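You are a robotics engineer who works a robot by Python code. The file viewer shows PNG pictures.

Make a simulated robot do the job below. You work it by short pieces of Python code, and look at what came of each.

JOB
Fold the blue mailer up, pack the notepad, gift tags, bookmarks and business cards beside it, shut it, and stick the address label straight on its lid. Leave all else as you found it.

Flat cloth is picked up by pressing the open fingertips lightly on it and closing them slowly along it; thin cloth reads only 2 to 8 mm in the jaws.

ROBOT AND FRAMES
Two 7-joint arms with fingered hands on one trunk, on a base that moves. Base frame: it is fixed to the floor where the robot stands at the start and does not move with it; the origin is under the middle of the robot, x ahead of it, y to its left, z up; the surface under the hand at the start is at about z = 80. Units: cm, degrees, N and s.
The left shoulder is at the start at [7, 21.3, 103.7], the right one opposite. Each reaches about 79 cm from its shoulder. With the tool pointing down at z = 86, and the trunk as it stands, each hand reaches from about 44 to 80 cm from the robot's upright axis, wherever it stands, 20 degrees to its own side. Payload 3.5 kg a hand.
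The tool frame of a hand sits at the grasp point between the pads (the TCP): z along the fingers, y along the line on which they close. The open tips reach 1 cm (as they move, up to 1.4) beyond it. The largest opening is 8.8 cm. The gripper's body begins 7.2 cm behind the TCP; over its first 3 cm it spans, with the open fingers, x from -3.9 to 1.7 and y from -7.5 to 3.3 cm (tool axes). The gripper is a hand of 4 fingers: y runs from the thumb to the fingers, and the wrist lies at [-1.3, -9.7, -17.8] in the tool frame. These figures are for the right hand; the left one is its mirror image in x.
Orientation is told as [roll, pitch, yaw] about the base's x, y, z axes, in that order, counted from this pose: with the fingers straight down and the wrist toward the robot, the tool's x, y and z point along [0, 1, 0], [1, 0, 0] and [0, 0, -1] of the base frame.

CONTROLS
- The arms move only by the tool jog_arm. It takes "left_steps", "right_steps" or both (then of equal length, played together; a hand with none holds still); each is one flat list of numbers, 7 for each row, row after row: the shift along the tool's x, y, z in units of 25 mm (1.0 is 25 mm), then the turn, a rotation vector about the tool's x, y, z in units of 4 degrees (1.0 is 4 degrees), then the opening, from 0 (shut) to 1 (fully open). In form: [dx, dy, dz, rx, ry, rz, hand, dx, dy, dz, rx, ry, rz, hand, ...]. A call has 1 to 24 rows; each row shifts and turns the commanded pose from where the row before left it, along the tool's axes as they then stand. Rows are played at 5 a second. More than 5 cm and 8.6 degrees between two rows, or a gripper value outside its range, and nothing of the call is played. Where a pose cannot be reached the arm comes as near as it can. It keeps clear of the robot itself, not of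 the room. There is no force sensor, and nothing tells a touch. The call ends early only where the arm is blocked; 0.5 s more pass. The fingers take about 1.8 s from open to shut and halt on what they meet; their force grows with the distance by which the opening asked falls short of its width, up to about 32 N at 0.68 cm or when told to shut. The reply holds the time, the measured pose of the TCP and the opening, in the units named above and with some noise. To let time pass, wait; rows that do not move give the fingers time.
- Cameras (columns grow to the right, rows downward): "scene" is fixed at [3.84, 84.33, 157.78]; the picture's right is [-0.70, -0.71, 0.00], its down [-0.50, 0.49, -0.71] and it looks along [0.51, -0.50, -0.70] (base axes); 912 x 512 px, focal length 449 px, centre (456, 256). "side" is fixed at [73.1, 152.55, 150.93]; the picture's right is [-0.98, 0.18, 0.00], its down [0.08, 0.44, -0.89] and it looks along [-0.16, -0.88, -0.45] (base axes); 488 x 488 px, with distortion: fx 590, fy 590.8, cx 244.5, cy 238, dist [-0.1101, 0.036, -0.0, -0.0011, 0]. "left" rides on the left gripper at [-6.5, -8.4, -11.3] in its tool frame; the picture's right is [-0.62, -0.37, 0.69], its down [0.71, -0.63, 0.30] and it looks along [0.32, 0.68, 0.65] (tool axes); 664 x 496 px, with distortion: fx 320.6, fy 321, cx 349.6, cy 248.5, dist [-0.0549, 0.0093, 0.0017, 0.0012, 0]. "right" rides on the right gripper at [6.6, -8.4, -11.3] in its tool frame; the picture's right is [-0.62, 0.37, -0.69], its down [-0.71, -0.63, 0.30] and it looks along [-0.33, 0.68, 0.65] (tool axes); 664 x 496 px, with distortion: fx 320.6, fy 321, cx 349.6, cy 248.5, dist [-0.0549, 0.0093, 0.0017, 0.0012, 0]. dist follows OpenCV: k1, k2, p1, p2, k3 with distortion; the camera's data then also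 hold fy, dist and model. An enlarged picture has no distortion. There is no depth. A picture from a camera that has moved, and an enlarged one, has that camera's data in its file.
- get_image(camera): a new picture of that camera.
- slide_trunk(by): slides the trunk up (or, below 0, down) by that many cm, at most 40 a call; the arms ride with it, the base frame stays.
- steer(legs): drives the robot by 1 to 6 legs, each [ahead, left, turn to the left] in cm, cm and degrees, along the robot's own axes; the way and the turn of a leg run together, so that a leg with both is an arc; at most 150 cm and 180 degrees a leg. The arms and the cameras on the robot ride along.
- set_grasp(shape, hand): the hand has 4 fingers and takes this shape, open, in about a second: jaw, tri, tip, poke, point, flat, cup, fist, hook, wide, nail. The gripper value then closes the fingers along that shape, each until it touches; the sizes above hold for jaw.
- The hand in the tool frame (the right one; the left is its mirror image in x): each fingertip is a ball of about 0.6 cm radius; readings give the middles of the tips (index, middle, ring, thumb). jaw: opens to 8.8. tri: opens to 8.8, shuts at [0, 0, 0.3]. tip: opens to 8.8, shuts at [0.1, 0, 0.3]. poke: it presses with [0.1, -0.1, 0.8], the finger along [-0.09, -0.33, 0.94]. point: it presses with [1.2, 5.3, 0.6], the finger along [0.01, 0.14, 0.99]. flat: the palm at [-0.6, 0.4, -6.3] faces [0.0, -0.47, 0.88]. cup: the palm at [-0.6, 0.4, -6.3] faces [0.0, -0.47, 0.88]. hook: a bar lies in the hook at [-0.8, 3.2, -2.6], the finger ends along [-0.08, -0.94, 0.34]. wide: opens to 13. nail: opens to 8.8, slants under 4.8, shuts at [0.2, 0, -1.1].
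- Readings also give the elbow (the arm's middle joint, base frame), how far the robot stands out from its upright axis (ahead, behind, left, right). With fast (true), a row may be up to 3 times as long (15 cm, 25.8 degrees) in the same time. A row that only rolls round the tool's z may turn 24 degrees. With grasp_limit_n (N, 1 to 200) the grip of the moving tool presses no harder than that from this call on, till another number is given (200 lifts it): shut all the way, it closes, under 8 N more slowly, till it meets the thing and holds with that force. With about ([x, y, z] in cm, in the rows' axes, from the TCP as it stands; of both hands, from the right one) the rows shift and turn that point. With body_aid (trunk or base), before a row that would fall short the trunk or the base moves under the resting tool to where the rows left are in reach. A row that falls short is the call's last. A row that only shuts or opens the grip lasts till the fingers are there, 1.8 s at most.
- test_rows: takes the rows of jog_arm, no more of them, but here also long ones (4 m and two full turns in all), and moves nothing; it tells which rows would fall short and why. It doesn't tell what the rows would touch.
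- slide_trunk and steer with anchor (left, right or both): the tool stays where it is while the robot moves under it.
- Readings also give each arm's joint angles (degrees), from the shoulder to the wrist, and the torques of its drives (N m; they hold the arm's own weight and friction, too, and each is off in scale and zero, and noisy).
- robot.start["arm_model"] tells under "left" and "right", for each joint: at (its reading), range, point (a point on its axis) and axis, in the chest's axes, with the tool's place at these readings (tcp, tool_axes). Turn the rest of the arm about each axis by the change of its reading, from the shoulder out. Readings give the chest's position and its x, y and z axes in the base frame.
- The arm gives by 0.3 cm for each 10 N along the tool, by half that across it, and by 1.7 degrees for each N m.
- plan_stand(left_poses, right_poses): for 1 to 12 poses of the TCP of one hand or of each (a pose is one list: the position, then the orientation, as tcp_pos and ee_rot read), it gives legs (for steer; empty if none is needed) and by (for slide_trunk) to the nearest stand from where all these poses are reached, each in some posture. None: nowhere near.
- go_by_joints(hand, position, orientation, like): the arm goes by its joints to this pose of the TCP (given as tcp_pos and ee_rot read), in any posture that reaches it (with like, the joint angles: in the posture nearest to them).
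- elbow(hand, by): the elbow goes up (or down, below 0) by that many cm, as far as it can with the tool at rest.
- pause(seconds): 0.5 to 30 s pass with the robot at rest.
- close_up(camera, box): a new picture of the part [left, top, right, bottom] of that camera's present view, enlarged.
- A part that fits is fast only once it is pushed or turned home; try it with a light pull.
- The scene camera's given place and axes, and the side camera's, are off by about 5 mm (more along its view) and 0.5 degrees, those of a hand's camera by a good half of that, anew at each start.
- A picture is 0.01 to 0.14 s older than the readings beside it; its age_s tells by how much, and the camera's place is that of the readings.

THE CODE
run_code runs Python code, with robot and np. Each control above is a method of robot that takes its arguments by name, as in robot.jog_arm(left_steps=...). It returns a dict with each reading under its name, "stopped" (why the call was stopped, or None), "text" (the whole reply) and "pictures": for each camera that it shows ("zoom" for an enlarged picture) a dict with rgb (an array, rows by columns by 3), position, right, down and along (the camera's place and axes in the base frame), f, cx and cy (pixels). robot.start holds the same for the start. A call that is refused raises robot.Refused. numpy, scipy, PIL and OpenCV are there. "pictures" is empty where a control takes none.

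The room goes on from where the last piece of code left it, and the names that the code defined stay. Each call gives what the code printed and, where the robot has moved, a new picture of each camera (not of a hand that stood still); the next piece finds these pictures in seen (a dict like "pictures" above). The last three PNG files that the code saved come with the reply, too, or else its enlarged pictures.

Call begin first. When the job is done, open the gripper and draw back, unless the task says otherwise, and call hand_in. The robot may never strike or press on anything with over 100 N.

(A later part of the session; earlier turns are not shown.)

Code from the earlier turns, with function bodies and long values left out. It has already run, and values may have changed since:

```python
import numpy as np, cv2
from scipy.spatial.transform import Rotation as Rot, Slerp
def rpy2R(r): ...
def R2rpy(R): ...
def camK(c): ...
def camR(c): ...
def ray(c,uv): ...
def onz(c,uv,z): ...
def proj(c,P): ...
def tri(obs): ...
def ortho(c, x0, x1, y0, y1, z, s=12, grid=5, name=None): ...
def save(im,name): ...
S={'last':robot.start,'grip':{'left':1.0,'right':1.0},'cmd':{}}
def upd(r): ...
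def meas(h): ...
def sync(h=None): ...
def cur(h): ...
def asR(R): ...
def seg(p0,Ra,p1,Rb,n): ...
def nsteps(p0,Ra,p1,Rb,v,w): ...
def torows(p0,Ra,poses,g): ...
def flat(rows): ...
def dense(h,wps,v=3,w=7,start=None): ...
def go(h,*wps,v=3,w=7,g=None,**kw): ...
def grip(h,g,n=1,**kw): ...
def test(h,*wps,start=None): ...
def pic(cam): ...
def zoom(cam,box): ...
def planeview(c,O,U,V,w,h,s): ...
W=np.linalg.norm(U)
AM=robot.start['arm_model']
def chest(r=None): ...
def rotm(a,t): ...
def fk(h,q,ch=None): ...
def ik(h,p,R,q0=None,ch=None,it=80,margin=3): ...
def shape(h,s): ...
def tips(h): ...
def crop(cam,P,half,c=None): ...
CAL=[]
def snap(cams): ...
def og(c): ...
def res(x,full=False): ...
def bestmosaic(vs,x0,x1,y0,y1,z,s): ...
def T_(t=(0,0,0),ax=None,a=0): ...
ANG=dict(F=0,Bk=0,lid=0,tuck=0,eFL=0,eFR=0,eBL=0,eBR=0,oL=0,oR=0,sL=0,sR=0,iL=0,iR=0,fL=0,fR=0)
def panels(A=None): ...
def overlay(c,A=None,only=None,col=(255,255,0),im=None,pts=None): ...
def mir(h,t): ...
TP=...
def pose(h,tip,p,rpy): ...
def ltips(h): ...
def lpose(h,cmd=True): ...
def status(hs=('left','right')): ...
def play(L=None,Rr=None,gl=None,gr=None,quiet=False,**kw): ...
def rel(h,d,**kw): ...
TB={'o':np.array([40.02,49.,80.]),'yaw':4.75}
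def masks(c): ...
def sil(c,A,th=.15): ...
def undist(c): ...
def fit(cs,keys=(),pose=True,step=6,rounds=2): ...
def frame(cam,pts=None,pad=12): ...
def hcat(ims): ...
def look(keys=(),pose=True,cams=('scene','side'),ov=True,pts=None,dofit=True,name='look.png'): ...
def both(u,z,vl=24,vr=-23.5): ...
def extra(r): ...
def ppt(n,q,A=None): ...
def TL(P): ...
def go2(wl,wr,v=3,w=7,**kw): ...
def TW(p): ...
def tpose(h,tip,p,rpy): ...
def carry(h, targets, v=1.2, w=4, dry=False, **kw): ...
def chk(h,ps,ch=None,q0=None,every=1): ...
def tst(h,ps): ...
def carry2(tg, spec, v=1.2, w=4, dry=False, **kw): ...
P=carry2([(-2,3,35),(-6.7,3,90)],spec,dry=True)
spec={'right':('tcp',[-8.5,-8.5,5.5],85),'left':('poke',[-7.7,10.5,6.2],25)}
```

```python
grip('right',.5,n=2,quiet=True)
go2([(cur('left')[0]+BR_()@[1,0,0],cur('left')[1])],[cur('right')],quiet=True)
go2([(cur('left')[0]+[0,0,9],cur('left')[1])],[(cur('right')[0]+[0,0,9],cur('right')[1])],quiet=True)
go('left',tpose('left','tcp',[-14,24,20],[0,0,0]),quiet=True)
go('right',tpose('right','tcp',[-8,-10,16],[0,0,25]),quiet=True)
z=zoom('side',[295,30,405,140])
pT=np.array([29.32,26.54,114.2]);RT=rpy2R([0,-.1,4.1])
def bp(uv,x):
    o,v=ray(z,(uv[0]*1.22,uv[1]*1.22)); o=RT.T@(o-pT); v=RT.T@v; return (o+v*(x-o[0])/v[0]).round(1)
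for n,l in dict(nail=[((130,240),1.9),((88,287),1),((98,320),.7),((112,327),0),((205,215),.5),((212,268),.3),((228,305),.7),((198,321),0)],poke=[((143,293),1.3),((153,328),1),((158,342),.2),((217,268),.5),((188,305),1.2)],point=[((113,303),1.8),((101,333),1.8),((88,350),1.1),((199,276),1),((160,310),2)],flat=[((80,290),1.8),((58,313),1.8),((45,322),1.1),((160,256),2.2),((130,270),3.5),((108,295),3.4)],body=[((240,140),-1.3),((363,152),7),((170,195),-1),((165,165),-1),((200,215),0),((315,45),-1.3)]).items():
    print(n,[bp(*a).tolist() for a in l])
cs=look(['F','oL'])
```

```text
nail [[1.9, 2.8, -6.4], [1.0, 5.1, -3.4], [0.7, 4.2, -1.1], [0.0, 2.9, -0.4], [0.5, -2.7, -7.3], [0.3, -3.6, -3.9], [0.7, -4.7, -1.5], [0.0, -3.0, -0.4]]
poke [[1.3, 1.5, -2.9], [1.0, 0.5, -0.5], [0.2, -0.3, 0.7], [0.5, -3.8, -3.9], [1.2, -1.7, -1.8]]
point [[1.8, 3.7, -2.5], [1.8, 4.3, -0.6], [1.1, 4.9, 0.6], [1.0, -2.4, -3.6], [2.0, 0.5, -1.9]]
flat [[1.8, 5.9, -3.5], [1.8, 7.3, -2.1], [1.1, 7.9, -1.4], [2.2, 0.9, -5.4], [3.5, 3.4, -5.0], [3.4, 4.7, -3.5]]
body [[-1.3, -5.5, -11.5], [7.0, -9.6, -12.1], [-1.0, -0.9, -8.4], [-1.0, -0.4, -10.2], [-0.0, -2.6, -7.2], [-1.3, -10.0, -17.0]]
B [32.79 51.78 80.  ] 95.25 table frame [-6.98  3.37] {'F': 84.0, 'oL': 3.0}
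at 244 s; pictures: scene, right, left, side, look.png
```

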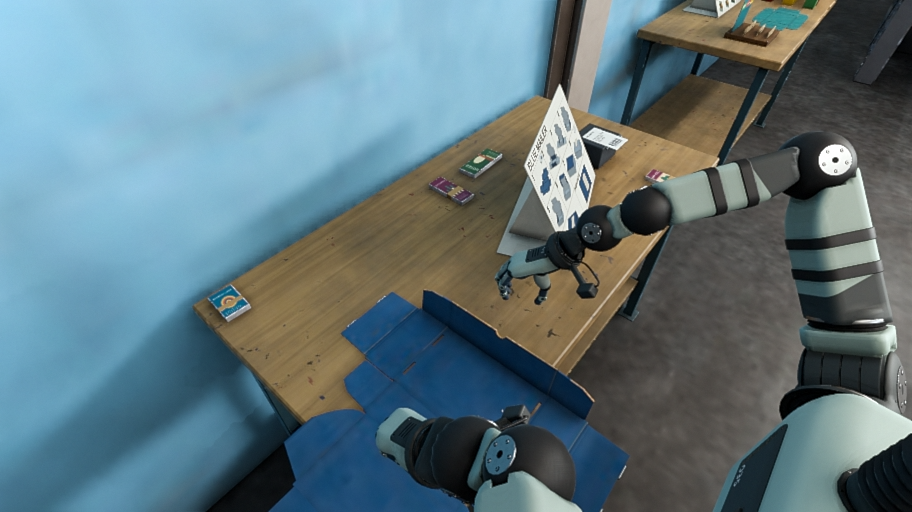

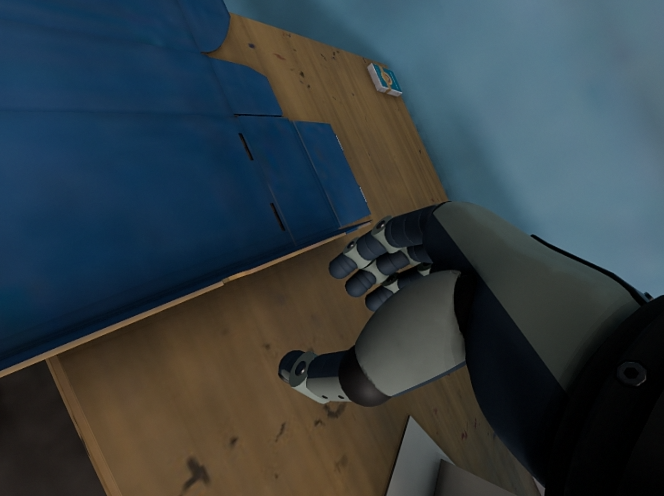

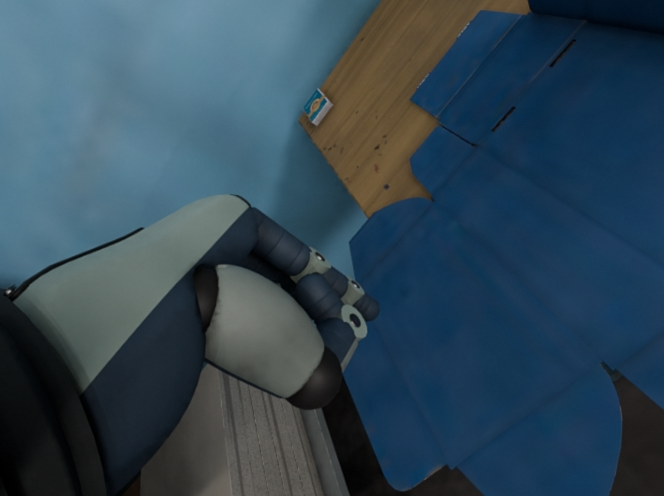

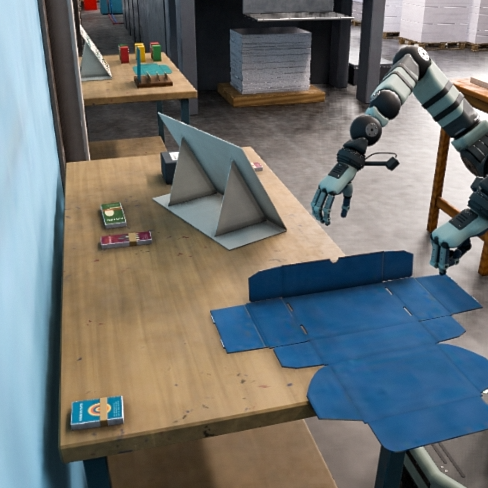

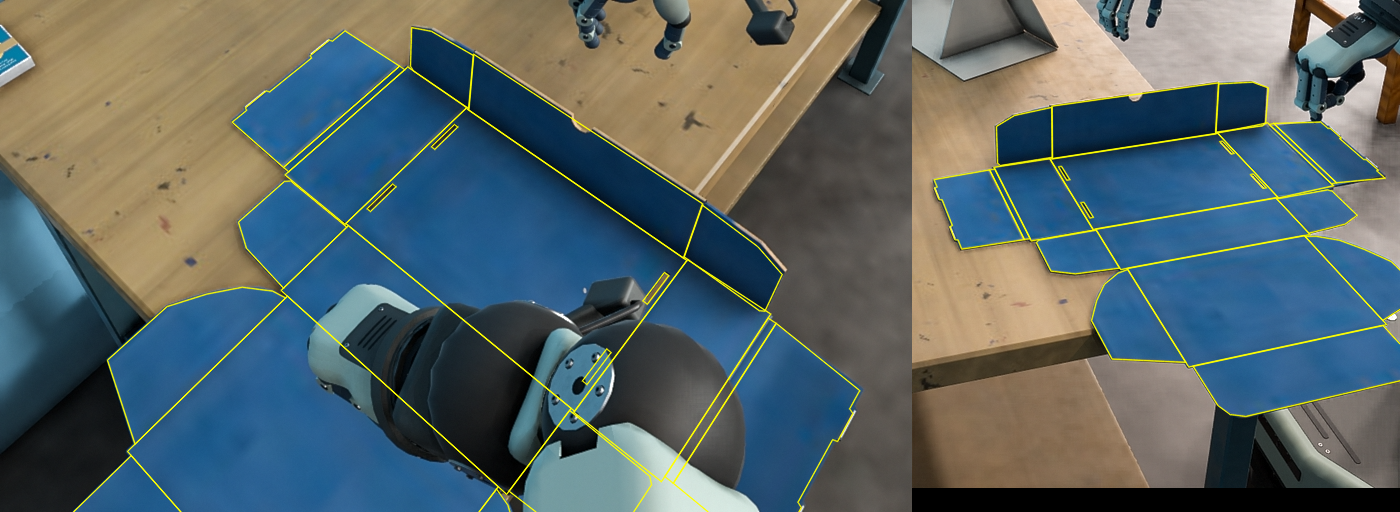

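```python
h9=r'''
def _cap(n,a,b,r,r2=None):
    a=np.array(a,float);b=np.array(b,float);k=max(2,int(np.linalg.norm(b-a)/.7)+1); r2=r2 or r
    return [(n,a+(b-a)*t,r+(r2-r)*t) for t in np.linspace(0,1,k)]
MCP=[(1,2.7,-6.8),(-.9,2.9,-6.8),(-2.8,2.7,-7)]
CURL=[[(-.9,2.6,-2.8),(-.9,.3,-2.6),(-.85,-.32,-3.9)],[(-2.5,2.2,-3.2),(-2.2,0,-3.3),(-2.1,-.6,-4.65)]]
SH={'nail':[[(.4,5.1,-3.85),(.1,4.2,-1.55),(-.09,3.03,-.93)]]+CURL+[[(.2,-3.6,-4.35),(0,-4.7,-1.95),(-.06,-3.03,-1.05)]],
'poke':[[(.6,1.5,-3.3),(.3,.5,-1),(.21,-.12,.25)]]+CURL+[[(.5,-3.8,-4.35),(.5,-1.7,-2.25),(.45,-.33,-3.38)]],
'point':[[(1.1,3.8,-3),(1.1,4.4,-1.05),(1.09,5.02,.25)],[(-.9,2,-2.9),(-.8,-.2,-3.4),(-.78,-.57,-4.82)],[(-2.5,1.8,-3.3),(-2.2,-.3,-3.8),(-2.09,-.79,-5.19)],[(1,-2.4,-4.05),(1.3,.5,-2.35),(1.58,2.55,-2.28)]],
'flat':[[(1.05,5.7,-4.1),(1.05,7.1,-2.7),(1.06,8.01,-1.8)],[(-.9,6.3,-3.9),(-.9,8,-2.4),(-.92,8.96,-1.56)],[(-2.8,5.7,-4.3),(-2.8,7.2,-2.8),(-2.83,8.14,-1.94)],[(2.2,.9,-5.85),(2.9,3.4,-5.2),(3.37,4.76,-3.93)]],
'jaw1':[[(.7,4.7,-3.4),(.6,5,-1.1),(.5,4.9,.2)],[(-.9,5.2,-3.3),(-.9,5.3,-1),(-.9,5,.3)],[(-2.5,4.7,-3.6),(-2.4,5,-1.3),(-2.3,5,0)],[(.1,-3.2,-4.3),(0,-4.4,-1.7),(0,-5,.1)]],
'jaw0':[[(.7,2.6,-2.9),(.6,1.5,-.8),(.5,.6,.3)],[(-.9,3.1,-2.7),(-.9,1.6,-.7),(-.9,.6,.3)],[(-2.5,2.6,-3.1),(-2.4,1.5,-1),(-2.3,.6,0)],[(.1,-2.9,-4.2),(0,-2,-1.3),(0,-.7,.3)]]}
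_HM={}
def hmodel(s):
    if s in _HM: return _HM[s]
    F=np.array(SH[s]) if isinstance(s,str) else np.array(SH['jaw0'])*(1-s)+np.array(SH['jaw1'])*s
    L=[]
    for i,n in enumerate(['idx','mid','ring']):
        L+=_cap('palm',MCP[i],[(.3,-2.5,-10),(-1.3,-2.5,-10),(-2.6,-2.5,-10)][i],1.05,1.5)
        L+=_cap(n+'1',MCP[i],F[i][0],.7)+_cap(n+'2',F[i][0],F[i][1],.7,.66)+_cap(n+'3',F[i][1],F[i][2],.66,.6)[:-1]+[(n+'T',F[i][2],.6)]
    L+=_cap('th1',(.3,-2.6,-7.6),F[3][0],1.35,1.0)+_cap('th2',F[3][0],F[3][1],.7)+_cap('th3',F[3][1],F[3][2],.72,.6)[:-1]+[('thT',F[3][2],.6)]
    for a in np.linspace(0,2*np.pi,10,endpoint=False): L.append(('flange',np.array([-1.3,-5.6,-12.2])+2.2*(np.cos(a)*np.array([1,0,0])+np.sin(a)*np.array([0,.8,-.6])),1.35))
    L+=[('wrist',np.array([-1.3,-7.5,-14.8]),2.8),('wrist',np.array([-1.3,-10,-17.7]),3.7),('wrist',np.array([-1.3,-13,-22.2]),4),('cam',np.array([7.2,-9.5,-12.4]),2.1)]+_cap('cam',(1.5,-6.5,-12.3),(7,-9.5,-12.4),.8)
    _HM[s]=([l[0] for l in L],np.array([l[1] for l in L],float),np.array([l[2] for l in L])); return _HM[s]
def hsph(h,s,ps):
    n,c,r=hmodel(s); c=c*([-1,1,1] if h=='left' else 1); return n,ps[0]+c@ps[1].T,r
def dpoly(Q,M,poly):
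    q=(Q-M[:3,3])@M[:3,:3]; p=((poly-M[:3,3])@M[:3,:3])[:,:2]; a=p;b=np.roll(p,-1,0); e=b-a
    w=q[:,None,:2]-a; t=np.clip((w*e).sum(2)/(e*e).sum(1),0,1); d=np.linalg.norm(w-t[...,None]*e,axis=2).min(1)
    y=q[:,1:2]; cr=((a[:,1]>y)!=(b[:,1]>y))&(q[:,0:1]<a[:,0]+(y-a[:,1])*e[:,0]/np.where(abs(e[:,1])<1e-9,1e-9,e[:,1]))
    d[cr.sum(1)%2==1]=0; return np.hypot(d,q[:,2])
def dbox(q,lo,hi):
    d=np.maximum(np.array(lo)-q,q-np.array(hi)); return np.linalg.norm(np.maximum(d,0),axis=1)+np.minimum(d.max(1),0)
_bl=np.array([36.5,11.8,80]);_U=np.array([.435,-.9,0]);_N=np.array([.9,.435,0])
def dstand(Q):
    q=np.stack([(Q-_bl)@_U,(Q-_bl)@_N,Q[:,2]-80],1); d1=dbox(q,[0,0,0],[42,19.5,.4])
    s=q[:,1]*.485+q[:,2]*.875; t=q[:,1]*.875-q[:,2]*.485; d2=dbox(np.stack([q[:,0],s,t],1),[0,0,-.3],[42,29.7,.3])
    d3=np.maximum(dbox(q,[7,0,0],[35,18,22]),-t); return np.minimum(np.minimum(d1,d2),d3)
def clear(h,s,ps,A=None,other=None,lim=1.0,skip=()):
    n,Q,r=hsph(h,s,ps); q=Lc(Q); out={}
    def rec(ob,d):
        for i in np.where(d<lim)[0]:
            k=(n[i],ob)
            if n[i] in skip or k in skip: continue
            out[k]=min(out.get(k,9),round(float(d[i]),1))
    for pn,(M,p) in panels(A).items():
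        if not pn.startswith('slot'): rec(pn,dpoly(q,M,p)-r-.15)
    rec('table',dbox(TL(Q),[-16.15,-112,-4],[52,28.7,0])-r); rec('stand',dstand(Q)-r-1.5)
    if other:
        n2,Q2,r2=hsph(*other); D=np.linalg.norm(Q[:,None]-Q2[None],axis=2)-r[:,None]-r2[None]; rec('other',D.min(1)-1)
    return out
def show(o): return ' '.join(f'{a}/{b}:{d}' for (a,b),d in sorted(o.items(),key=lambda x:x[1])[:9])
def chestat(u,v,dz=0,yaw=0):
    return TW([u+.2,v,23.8+dz]),Rot.from_euler('z',TB['yaw']+yaw,degrees=True).as_matrix()
'''
open('h9.py','w').write(h9); exec(h9)
ANG.update(oL=0,iL=0,F=84)
TP['fmid']=(-.92,8.96,-1.56); TP['fidx']=(1.06,8.01,-1.8)
print(TL(S['last']['chest position']))
def tipat(h,tip,pl,rpy): return tpose(h,tip,TL(W(pl)),rpy)
for sh,tip,E in [('flat','fmid',[0,-42,-30]),('point','point',[0,-66,-25]),('point','point',[0,-60,-15])]:
    print(sh,E); q=None
    for a in (0,20,45,70,95):
        ps=tipat('left',tip,ppt('Bk',[6.8,10.5,-.75],{'Bk':a}),E)
        q,e=ik('left',*ps,q,chestat(-74,2,-15))
        print(a,q.round(),e,show(clear('left',sh,ps,{'Bk':a},lim=.6)))
```

```text
[-59.91   0.98  23.57]
flat [0, -42, -30]
0 [113.  72.  38. 128. -22.  21. -99.] 0.01 palm/fL:-0.3 mid2/Bk:-0.0 mid3/Bk:-0.0 midT/Bk:-0.0 mid2/eBL:-0.0 mid1/fL:0.0 mid2/fL:-0.0 ring1/fL:0.0 ring2/fL:0.0
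20 [118.  74.  39. 130. -15.  22. -96.] 0.0 idxT/Bk:0.0 midT/Bk:-0.0 idxT/eBL:-0.0 idx2/eBL:0.1 idx3/eBL:0.1 mid2/Bk:0.2 mid3/Bk:0.2 mid2/lid:0.3 mid3/lid:0.3
45 [122.  73.  41. 132.  -9.  25. -90.] 0.0 idxT/eBL:-0.6 idxT/Bk:-0.5 idx2/eBL:-0.2 idx3/eBL:-0.2 thT/eBL:-0.2 midT/Bk:-0.0 th3/eBL:0.2 mid2/Bk:0.4 mid3/Bk:0.4
70 [125.  68.  43. 133.  -6.  29. -84.] 0.0 thT/eBL:-0.6 idx2/eBL:-0.5 idx3/eBL:-0.5 idxT/eBL:-0.5 idxT/Bk:-0.4 th3/eBL:-0.3 midT/Bk:-0.0 th2/eBL:0.3 idx2/Bk:0.4
95 [124.  62.  45. 134.  -6.  35. -80.] 0.0 th3/eBL:-0.8 idx2/eBL:-0.7 idx3/eBL:-0.7 idxT/Bk:-0.2 idxT/eBL:-0.2 th2/eBL:-0.1 thT/eBL:-0.1 midT/Bk:0.0 idx1/eBL:0.3
point [0, -66, -25]
0 [  91.   59.   40.  116.  -67.   18. -115.] 0.04 palm/fL:-1.1 ring1/fL:-0.8 mid1/fL:-0.7 idx2/eBL:-0.1 idx1/fL:-0.1 idx2/Bk:0.0 idx3/Bk:-0.0 idxT/Bk:-0.0 idx2/fL:-0.0
20 [  96.   61.   40.  120.  -64.   19. -114.] 0.0 idxT/Bk:-0.0 idx3/Bk:0.1 idx2/Bk:0.2 idx2/eBL:0.2 idx3/eBL:0.2 idx2/fL:0.3 idx2/lid:0.4 idx3/lid:0.4 idx1/fL:0.4
45 [ 100.   61.   41.  123.  -60.   23. -114.] 0.0 idxT/Bk:-0.0 idx3/Bk:0.2 idx2/Bk:0.4 idx2/eBL:0.4 idx3/eBL:0.4 idx3/lid:0.5 idxT/lid:0.6
70 [ 101.   58.   43.  125.  -59.   29. -115.] 0.0 idxT/Bk:-0.0 idx3/Bk:0.3 idx2/Bk:0.5 idxT/lid:0.6 idx2/eBL:0.6 idx3/eBL:0.6
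95 [ 100.   53.   46.  126.  -61.   34. -118.] 0.0 idxT/Bk:0.0 idx3/Bk:0.3 idx2/Bk:0.5 idxT/lid:0.6 idx2/eBL:0.6 idx3/eBL:0.6
point [0, -60, -15]
0 [  90.   58.   43.  126.  -70.   35. -127.] 0.0 palm/fL:-0.7 ring1/fL:-0.7 idx1/eBL:-0.6 idx2/eBL:-0.6 mid1/fL:-0.5 idx2/Bk:-0.2 idx3/Bk:-0.2 idx3/eBL:-0.1 idxT/Bk:-0.0
20 [  95.   59.   44.  128.  -65.   37. -125.] 0.0 idx1/eBL:-0.2 idx2/eBL:-0.2 palm/fL:-0.2 idx2/Bk:-0.0 idx3/Bk:-0.0 idxT/Bk:0.0 idx3/eBL:0.0 mid1/fL:0.1 idx2/lid:0.3
45 [  99.   59.   45.  131.  -62.   42. -124.] 0.0 idxT/Bk:-0.0 idx2/Bk:0.1 idx3/Bk:0.1 idx2/eBL:0.1 idx1/eBL:0.2 idx3/eBL:0.2 idx2/lid:0.5 idx3/lid:0.5 idx2/fL:0.5
70 [ 100.   55.   48.  132.  -62.   48. -125.] 0.0 idxT/Bk:-0.0 idx3/Bk:0.1 idx2/Bk:0.3 idx2/eBL:0.3 idx3/eBL:0.3 idx3/lid:0.5 idxT/lid:0.6 idx1/eBL:0.6 cam/iL:0.6
95 [  98.   49.   51.  132.  -67.   53. -130.] 0.01 cam/iL:-1.1 idxT/Bk:0.0 idx3/Bk:0.2 idx2/Bk:0.3 idx2/eBL:0.4 idx3/eBL:0.4 thT/eBL:0.4 th3/eBL:0.5 idxT/lid:0.6
at 244 s; pictures: none, as the robot has not moved
```

```python
def drive(u,v,yaw=0,**kw):
    x,y,hd=S['last']['robot x, y, heading']; t=TW([u,v,0]); d=Rot.from_euler('z',-hd,degrees=True).apply([t[0]-x,t[1]-y,0])
    dy=(TB['yaw']+yaw-hd+180)%360-180; legs=[]
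    if np.hypot(d[0],d[1])>.3: legs.append([float(d[0]),float(d[1]),0])
    if abs(dy)>1: legs.append([0,0,float(dy)])
    r=upd(robot.steer(legs=legs,**kw)); print('drive',r['stopped'],extra(r),TL(list(r['robot x, y, heading'][:2])+[80])[:2],round(r['robot x, y, heading'][2]-TB['yaw'],1)); 
    for h in ('left','right'):
        if kw.get('anchor') not in (h,'both'): sync(h)
def trunk(by,**kw):
    r=upd(robot.slide_trunk(by=by,**kw)); print('trunk',r['stopped'],extra(r),r['chest position'][2])
    for h in ('left','right'):
        if kw.get('anchor') not in (h,'both'): sync(h)
ch=chestat(-76,3,-12)
EH=[0,-1,30]; hold=tipat('right','tcp',[-1.5,2,1.1],EH)
print(ik('right',*hold,None,ch))
for a in (0,95,105): print(a,show(clear('right',1.0,hold,{'Bk':a},lim=1.5,skip=[(k,o) for k in('idxT','midT','ringT','thT','idx3','mid3','ring3','th3') for o in('base','table')])))
E=[0,-72,-22]
q=None
for pl in ([15,24,6],[15,24,-2.5],[15,10.5,-2.5]):
    ps=tipat('left','point',pl,E); q,e=ik('left',*ps,q,ch); print(q.round(),e,show(clear('left','point',ps,lim=1.5)))
drive(-76,3)
```

```text
(array([119.66,   0.38,  44.19,  54.2 ,  29.86, -27.88, -43.11]), 0.0)
0 mid2/base:1.3 idx2/base:1.4
95 mid2/base:1.3 idx2/base:1.4
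105 mid2/base:1.3 idx2/base:1.4
[  72.   67.   47.  141.  -81.    6. -147.] 0.73 
[  47.   62.   64.  128.  -81.   -1. -145.] 0.01 
[  58.   52.   71.  102.  -67.    9. -122.] 0.02 idxT/table:0.9 palm/fL:1.3 idx3/table:1.5
drive None  [-76.     2.91] -0.2
at 246 s; pictures: scene, right, left, side
```

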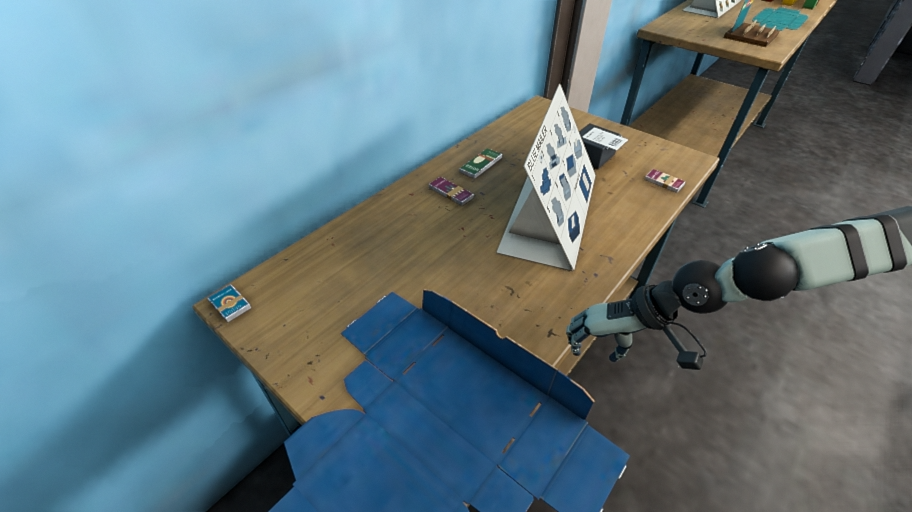

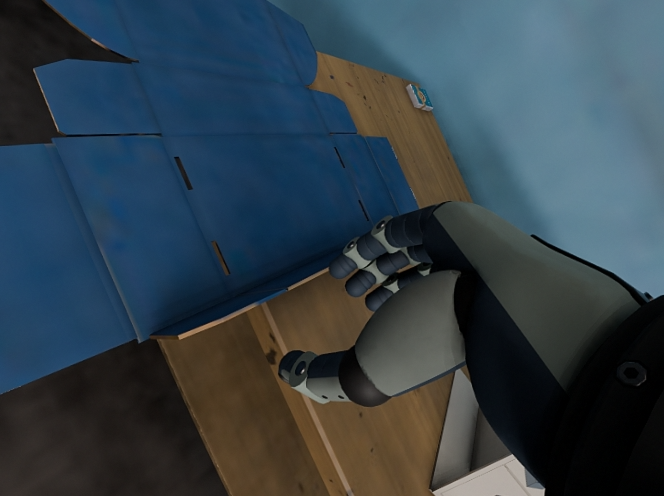

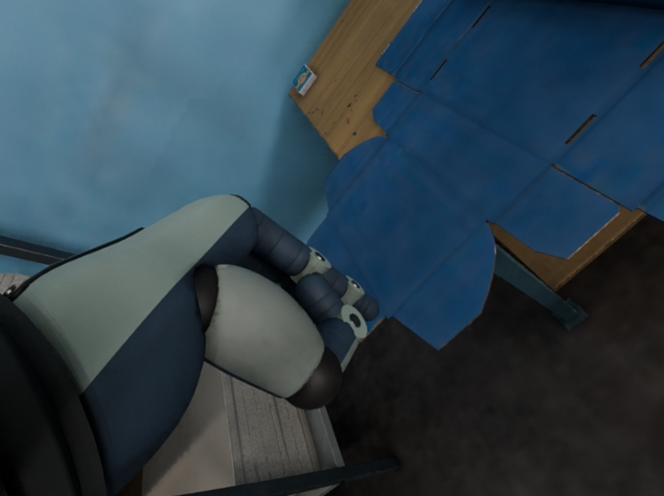

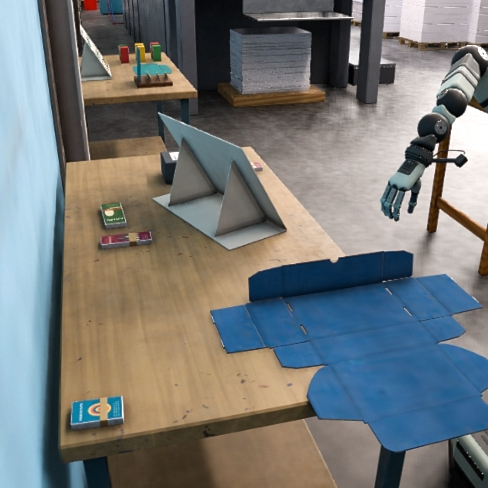

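```python
go('right',tpose('right','tcp',[-20,-6,24],[0,0,25]),quiet=True)
trunk(-10); grip('right',1,quiet=True)
go('right',tipat('right','tcp',[-1.5,2,13],EH),tipat('right','tcp',[-1.5,2,1.7],EH),quiet=True); rel('right',[0,0,-1.4],v=.3)
shape('left','point')
wp=[tipat('left','point',[16,25,8],[0,-15,-15]),tipat('left','point',[16,24,-1],[0,-35,-20]),tipat('left','point',[15.5,21,-4.5],[0,-55,-22]),tipat('left','point',[15,16,-3.5],[0,-72,-22]),tipat('left','point',[15,10.6,-2],[0,-72,-22])]
ps=dense('left',wp); chk('left',ps); tst('left',ps)
o={}
for p in ps:
    for k,v in clear('left','point',p,lim=1.5).items(): o[k]=min(v,o.get(k,9))
print(show(o))
```

```text
trunk None  93.65
R [-1.7   1.87  1.14] [ -0.2  -1.8 -60.6] w 8.25 err [-0.2  -0.13  0.84] 0.8 idx [ 1.14 -2.26  1.11] th [-4.19  6.29  0.9 ] J [119, 0, 42, 57, 26, -24, -41]
left worst 5.04 min [  38.   50.   -4.   98.  -81.   -4. -136.] max [160.  89. 144. 141.  81.  28. -18.]
left left hand would fall short: row 3, 4, 5, 6, 7, 8, 9, 10, 11, 12, 13 (row 3: joint 4 at its end (1 is at the shoulder); short by 0.3 cm and 1.0 degrees; another posture of the arm reaches the last pose; with body_aid the robot looks for a place from which the rows are in reach)
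palm/fL:0.8 idxT/table:1.0 mid1/fL:1.1 ring1/fL:1.2 idx3/Bk:1.4 idxT/Bk:1.4 idx2/Bk:1.5 idx2/eBL:1.5
at 257 s; pictures: scene, right, left, side
```

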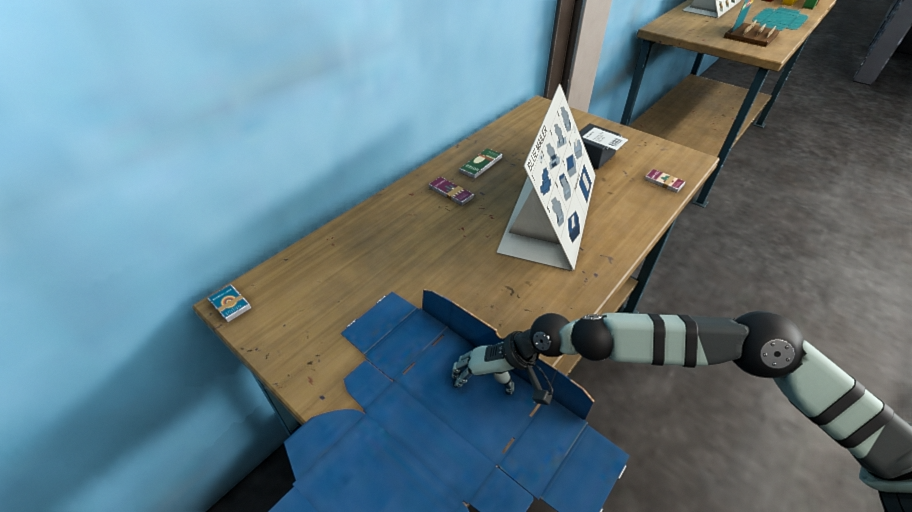

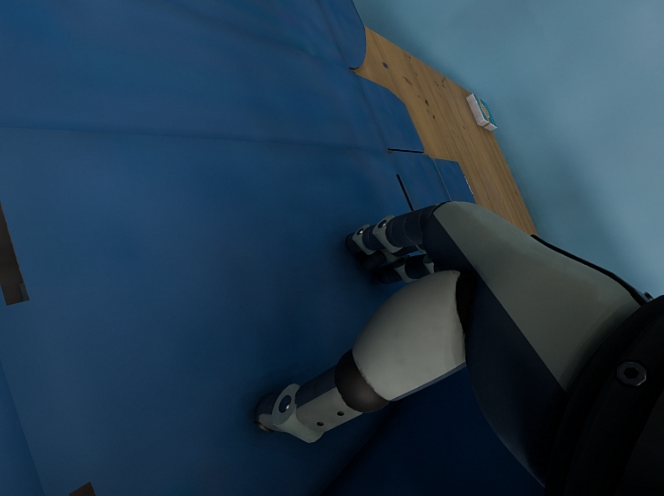

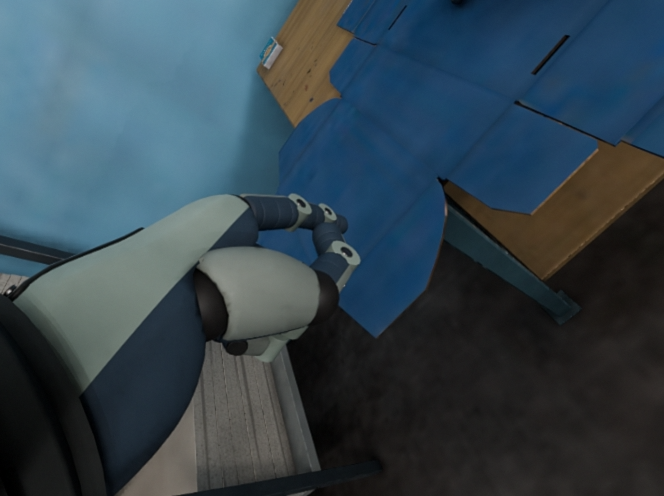

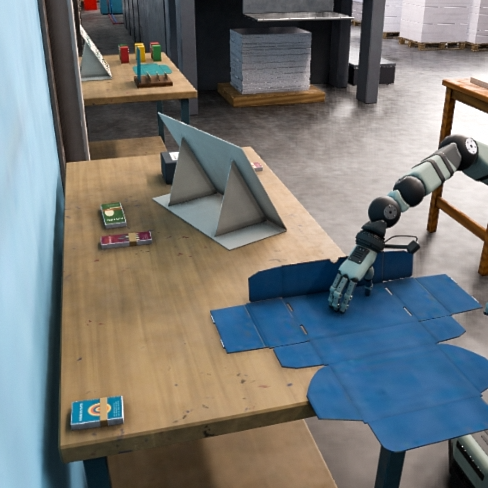

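```python
def sweep(h,s,ps,A=None,lim=1.2,**kw):
    o={}
    for i,p in enumerate(ps):
        for k,v in clear(h,s,p,A[i] if isinstance(A,list) else A,lim=lim,**kw).items(): o[k]=min(v,o.get(k,9))
    print(h,'clear:',show(o))
wp=[tpose('left','point',[-27,44,9],[0,-5,-5]),tpose('left','point',[-28,46,-4],[0,-12,-8]),tpose('left','point',[-28,44,-14],[0,-30,-12]),tpose('left','point',[-24,30,-14],[0,-55,-20]),tipat('left','point',[15,13.5,-7],[0,-72,-22]),tipat('left','point',[15,10.6,-2],[0,-72,-22])]
ps=dense('left',wp); chk('left',ps); tst('left',ps); sweep('left','point',ps)
```

```text
left worst 7.39 min [ 155.   53.  -16.  103.  -14.  -15. -150.] max [167. 144.  48. 121.  81.  13. -27.]
left left hand would fall short: row 22, 23, 24 (row 22: joint 1, 2 at its end (1 is at the shoulder); short by 4.9 cm and 5.0 degrees; another posture of the arm reaches the last pose; with body_aid the robot looks for a place from which the rows are in reach)
left clear: palm/fL:0.8 idxT/table:1.0 mid1/fL:1.1
at 259 s; pictures: scene, side
```

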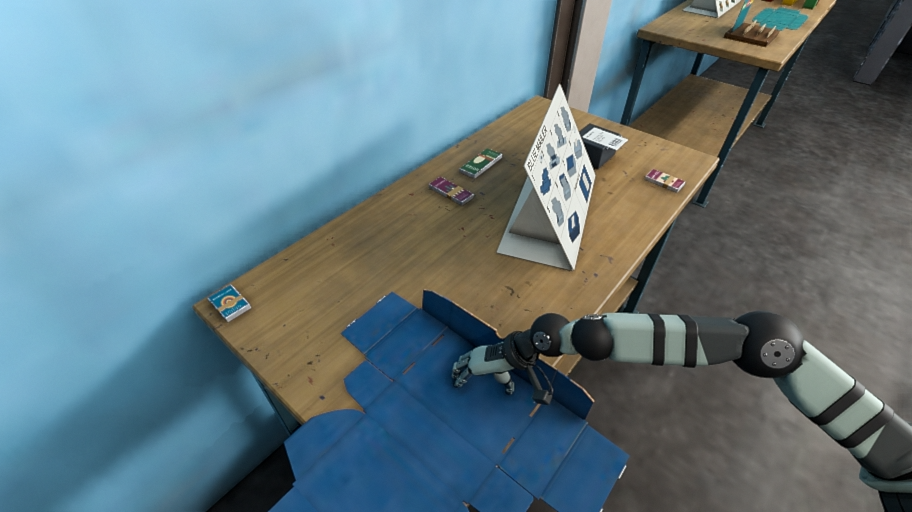

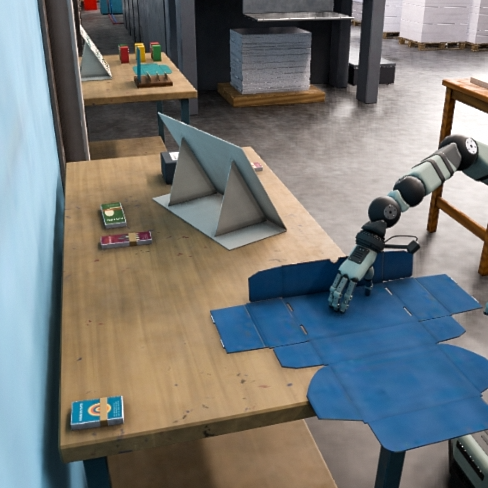

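```python
rng=np.random.default_rng(0)
def sols(h,ps,ch=None,n=30):
    lo,hi=np.array(AM[h]['range']).T; out=[]
    for i in range(n):
        q,e=ik(h,*ps,lo+(hi-lo)*(.1+.8*rng.random(7)),ch)
        if e<.1: out.append((np.minimum(q-lo,hi-q).min(),q))
    out.sort(key=lambda x:-x[0]); return [q for m,q in out]
fin=tipat('left','point',[15,10.6,-2],[0,-72,-22])
back=[tipat('left','point',[15,13.5,-7],[0,-72,-22]),tpose('left','point',[-24,32,-11],[0,-68,-15]),tpose('left','point',[-28,50,-10],[0,-62,0]),tpose('left','point',[-34,66,-5],[0,-55,20])]
psb=dense('left',back,start=fin)
for q in sols('left',fin)[:5]:
    print(q.round(),'elbow',TL(fk('left',q)[2][3])); qq=chk('left',psb,q0=q); print('   ->',qq.round())
```

```text
[  33.   52.  106.  102.  -51.   -1. -129.] elbow [-57.06  45.7   -2.85]
left worst 0 min [  -2.   50.  103.   86.  -79.  -11. -130.] max [ 30.  97. 108. 100. -54.  20. -81.]
   -> [ -2.  97. 103.  87. -78.  20. -81.]
[  34.   52.  104.  102.  -52.   -0. -129.] elbow [-56.81  45.75  -2.6 ]
left worst 0 min [   0.   50.  101.   86.  -78.  -11. -130.] max [ 31.  97. 105. 100. -55.  20. -81.]
   -> [  0.  97. 101.  87. -77.  20. -81.]
[  41.   53.   95.  101.  -57.    2. -126.] elbow [-55.51  45.91  -1.32]
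left worst 0 min [  12.   50.   91.   85.  -79.   -8. -127.] max [ 37.  97.  94.  99. -60.  19. -82.]
   -> [ 12.  97.  91.  88. -76.  19. -82.]
[  51.   52.   80.  100.  -64.    5. -123.] elbow [-53.47  45.78   0.6 ]
left worst 0.04 min [  27.   49.   77.   84.  -81.   -3. -124.] max [ 47.  97.  80.  98. -68.  17. -83.]
   -> [ 27.  97.  79.  88. -74.  17. -83.]
[  56.   52.   71.   99.  -69.    8. -121.] elbow [-52.31  45.53   1.67]
left worst 0.04 min [  27.   48.   68.   84.  -81.   -2. -122.] max [ 53.  97.  80.  97. -72.  17. -83.]
   -> [ 27.  97.  79.  88. -74.  17. -83.]
at 259 s; pictures: none, as the robot has not moved
```

```python
def gbj(h,ps,like=None):
    kw={} if like is None else {'like':[float(x) for x in like]}
    r=upd(robot.go_by_joints(hand=h,position=[float(x) for x in ps[0]],orientation=[float(x) for x in R2rpy(ps[1])],**kw)); print('gbj',r['stopped'],extra(r)); sync(h); status([h])
go('left',tpose('left','point',[-27,44,10],[0,-5,5]),tpose('left','point',[-34,68,6],[0,-10,25]))
gbj('left',back[-1],[20,95,85,88,-74,17,-83])
ps=dense('left',back[-2::-1]+[fin]); tst('left',ps); sweep('left','point',ps)
```

```text
NOTE: left hand out of reach, approached as far as the arm can: row 7 (row 7: joint 1, 5 at its end (1 is at the shoulder); short by 0.7 cm and 0.0 degrees)
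STOPPED None
L [40.74 24.63  9.4 ] [  0.   -4.7 -85.8] w 0.02 err [-23.05  -6.81   4.03] 20.9 idx [39.88 19.29  9.8 ] th [39.46 22.16 11.87] J [170, 79, 45, 114, 83, -1, -54]
Traceback (most recent call last):
  File "code39", line 5, in <module>
    go('left',tpose('left','point',[-27,44,10],[0,-5,5]),tpose('left','point',[-34,68,6],[0,-10,25]))
    ~~^^^^^^^^^^^^^^^^^^^^^^^^^^^^^^^^^^^^^^^^^^^^^^^^^^^^^^^^^^^^^^^^^^^^^^^^^^^^^^^^^^^^^^^^^^^^^^^
RuntimeError: move ended early
at 264 s; pictures: scene, left, side
```

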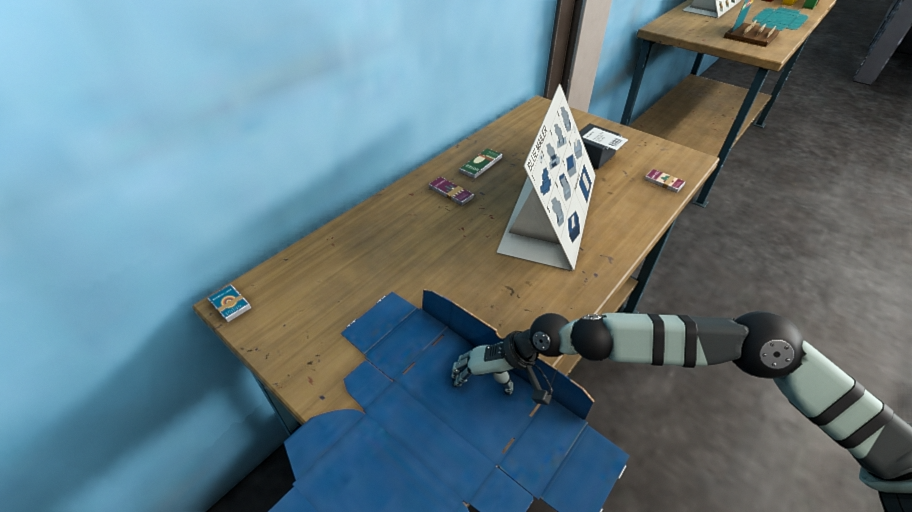

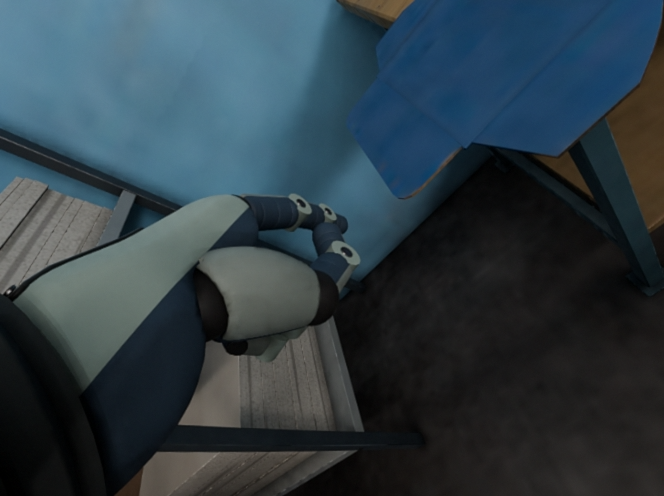

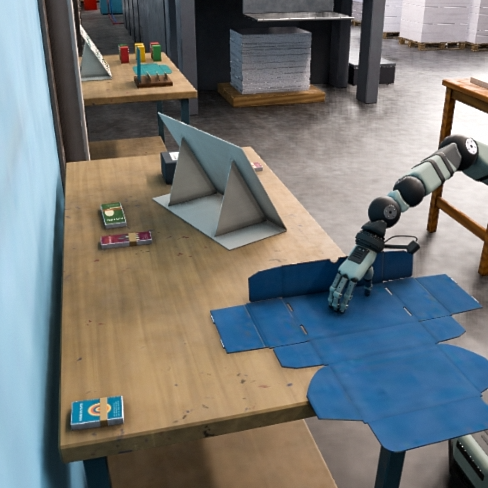

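```python
c=pic('left')
for uv in [(418,442),(357,290),(650,288)]: print(uv,TL(onz(c,uv,0)))
c2=fix(CAL[0][1],'left')
print(TL(CAL[0][1]['position']))
wp=[tpose('left','point',[-32,56,9],[0,-5,35]),tpose('left','point',[-42,70,6],[0,-10,55])]
ps=dense('left',wp); chk('left',ps); tst('left',ps)
```

```text
(418, 442) [-14.96 103.85 -80.  ]
(357, 290) [ 53.47 106.31 -80.  ]
(650, 288) [-12.45  24.9  -80.  ]
[-20.55  18.34  45.14]
left worst 9.9 min [167.  58.   8.  71.  81.   2. -52.] max [167.  76.  44. 110.  81.   4. -36.]
left left hand would fall short: row 1, 2, 3, 4, 5, 6, 7, 8, 9, 10 (row 1: joint 1, 5 at its end (1 is at the shoulder); short by 1.9 cm and 5.0 degrees; another posture of the arm reaches the last pose; with body_aid the robot looks for a place from which the rows are in reach)
at 267 s; pictures: scene, side
```

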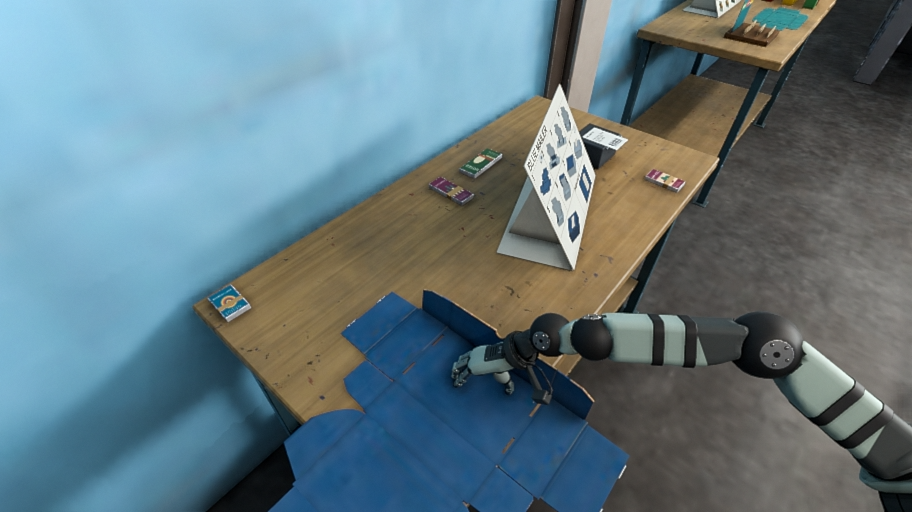

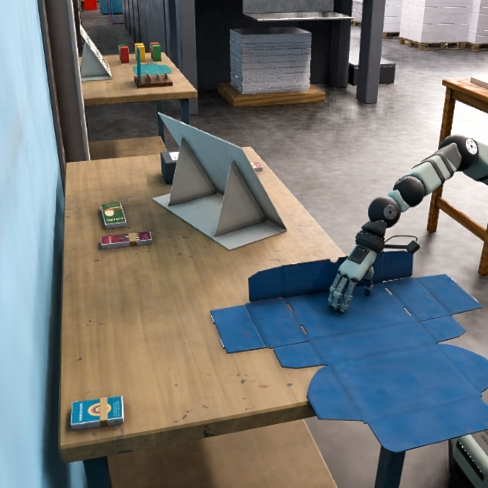

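```python
mid=tpose('left','point',[-32,66,14],[0,-50,20])
q,e=ik('left',*mid,[20,95,85,88,-74,17,-83]); print(q,e)
gbj('left',mid,q)
ps=dense('left',back[::-1]+[fin]); tst('left',ps); sweep('left','point',ps)
```

```text
[ 22.77 131.06 106.79 107.67 -41.86  12.9  -64.51] 0.0
gbj None 
L [62.66 28.05 10.48] [ -0.4 -50.  -70.2] w 0.02 err [0. 0. 0.] 0.0 idx [62.64 24.42 14.51] th [61.27 27.65 13.91] J [27, 131, 106, 108, -39, 12, -66]
left every row is in reach
left clear: palm/fL:0.8 idxT/table:1.0 mid1/fL:1.1
at 274 s; pictures: scene, left, side
```

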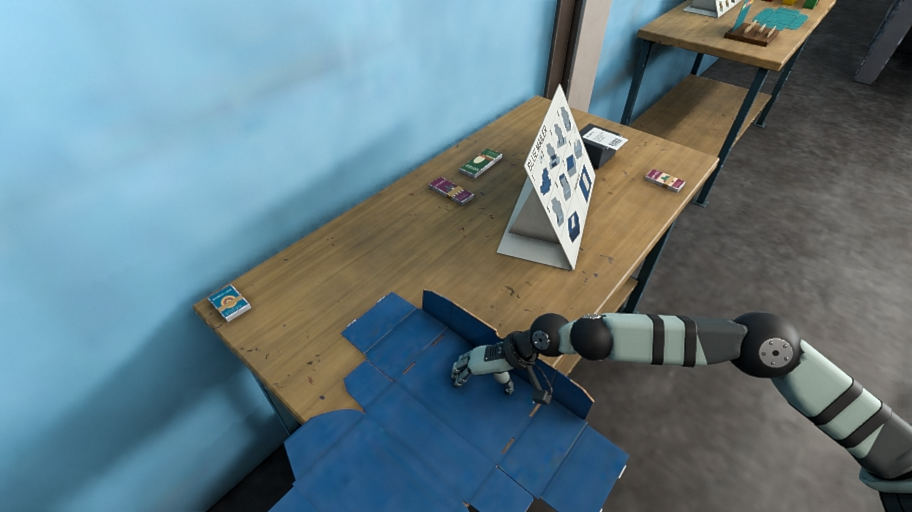

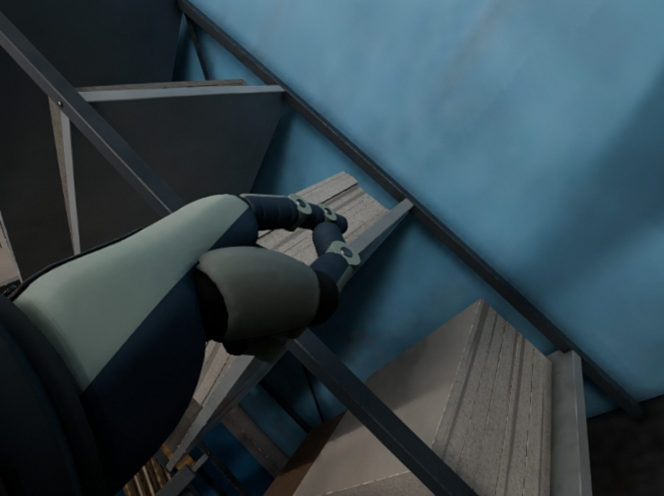

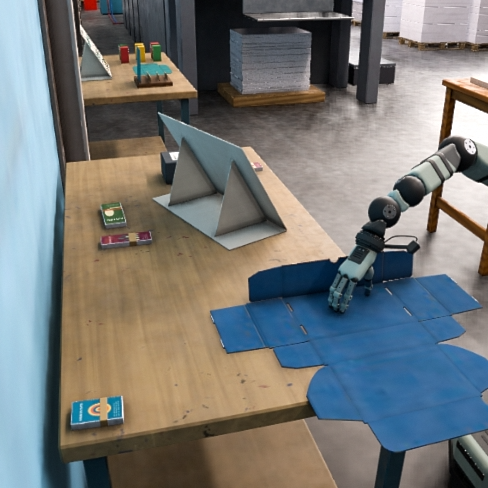

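```python
play(L=ps)
E=[0,-72,-22]
def bkp(a,v=10.4): return tipat('left','point',ppt('Bk',[6.7,v,-.8],{'Bk':a}),E)
go('left',bkp(0,10.6),bkp(10,10.5),bkp(20,10.2),bkp(30,10),bkp(40,9.8),v=.7)
ANG['Bk']=40; cs=look(['Bk','lid','eBL'])
```

```text
L [16.81 11.84 -7.16] [   0.7  -71.8 -113. ] w 0.02 err [ 0.12  0.   -0.46] 0.3 idx [14.99 10.77 -2.16] th [15.96 13.65 -4.02] J [43, 53, 90, 101, -59, 2, -126]
L [15.68 11.19 -1.33] [   0.9  -72.  -113.1] w 8.05 err [ 0.19  0.15 -0.45] 0.4 idx [14.06 10.19  3.34] th [14.83 13.01  1.81] J [48, 56, 93, 109, -54, 10, -128]
B [32.94 52.03 80.  ] 94.75 table frame [-6.81  3.6 ] {'Bk': 40.0, 'lid': -6.0, 'eBL': -0.1}
at 286 s; pictures: scene, left, side, look.png
```

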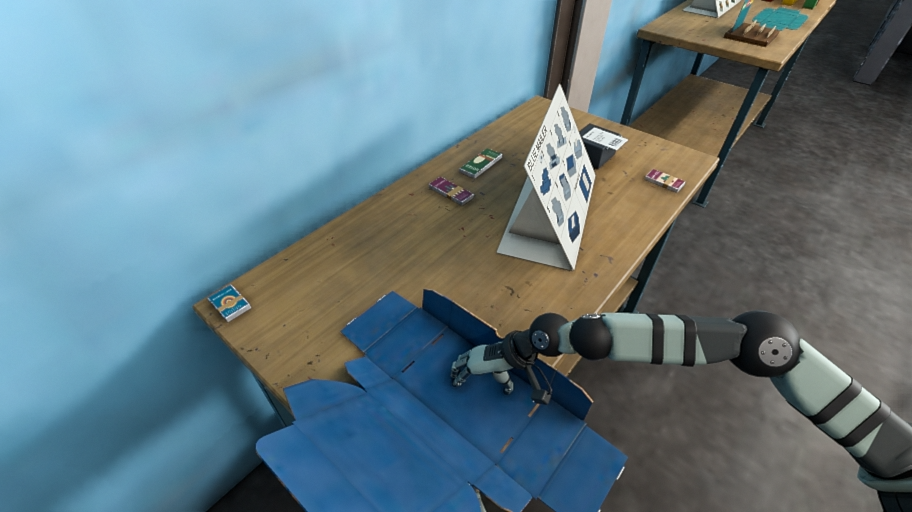

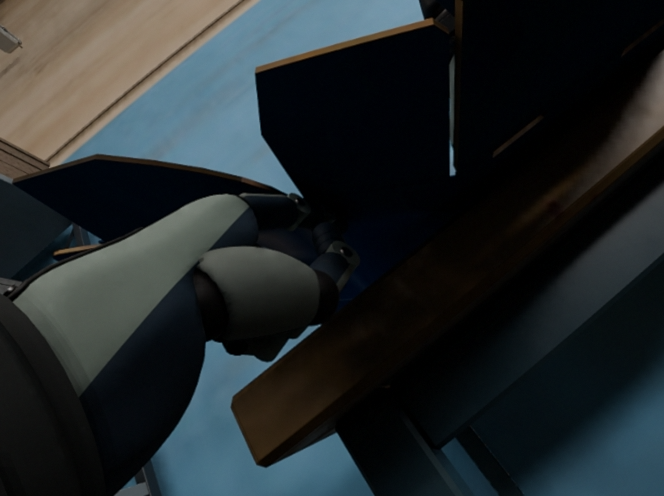

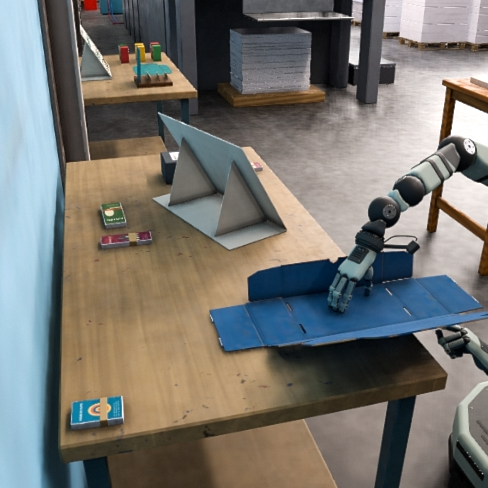

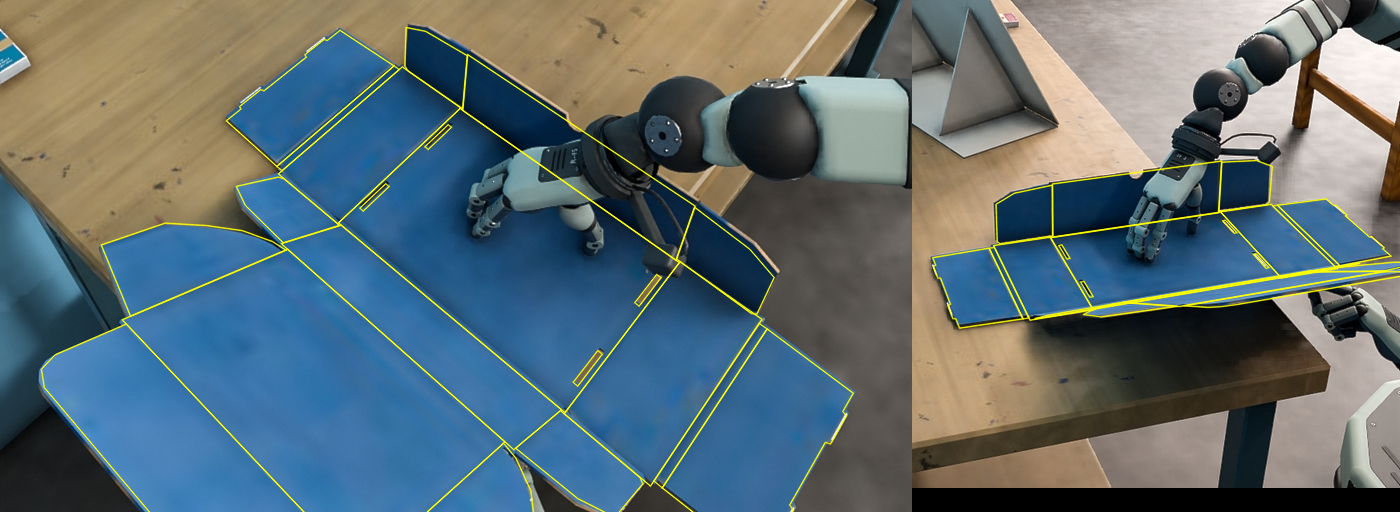

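```python
B['o']=np.array([32.85,51.85,80])
def bkp(a,v,E): return tipat('left','point',ppt('Bk',[6.7,v,-.8],{'Bk':a}),E)
As=[48,56,64,72,80,88,95,102,108]
wp=[bkp(a,np.interp(a,[40,90],[9.8,5.5]),[0,np.interp(a,[40,108],[-72,-55]),np.interp(a,[40,108],[-22,-48])]) for a in As]
sweep('left','point',wp,[{'Bk':a,'lid':-3} for a in As],lim=.8,skip=['idxT','idx3']); chk('left',wp)
for a in (108,115,120): print(a,show(clear('right',1.0,cur('right'),{'Bk':a,'lid':2},lim=2,skip=[(k,o) for k in('idxT','midT','ringT','thT','idx3','mid3','ring3','th3','idx2','mid2','ring2','th2') for o in('base','table')])))
go('left',*wp,v=.8)
ANG.update(Bk=108,lid=0); cs=look(['Bk','lid'])
```

```text
left clear: idx2/Bk:0.5 idx2/lid:0.8
left worst 0.04 min [  52.   54.   94.   95.  -46.   -7. -123.] max [  73.   59.   96.  109.   -8.   10. -100.]
108 cam/fL:1.6
115 cam/fL:-0.2 cam/lid:1.2
120 cam/fL:-1.5 wrist/tuck:-0.1 wrist/lid:0.6 cam/lid:0.6 wrist/fL:0.8 palm/lid:1.8 flange/lid:1.8
L [10.09  6.7   2.58] [  -0.   -55.3 -137.7] w 0.01 err [ 0.23 -0.06 -0.19] 0.4 idx [7.01 5.5  6.99] th [9.41 8.05 5.99] J [72, 55, 96, 96, -8, -7, -101]
B [33.04 51.71 80.  ] 94.75 table frame [-6.73  3.28] {'Bk': 103.3, 'lid': 0.0}
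at 292 s; pictures: scene, left, side, look.png
```

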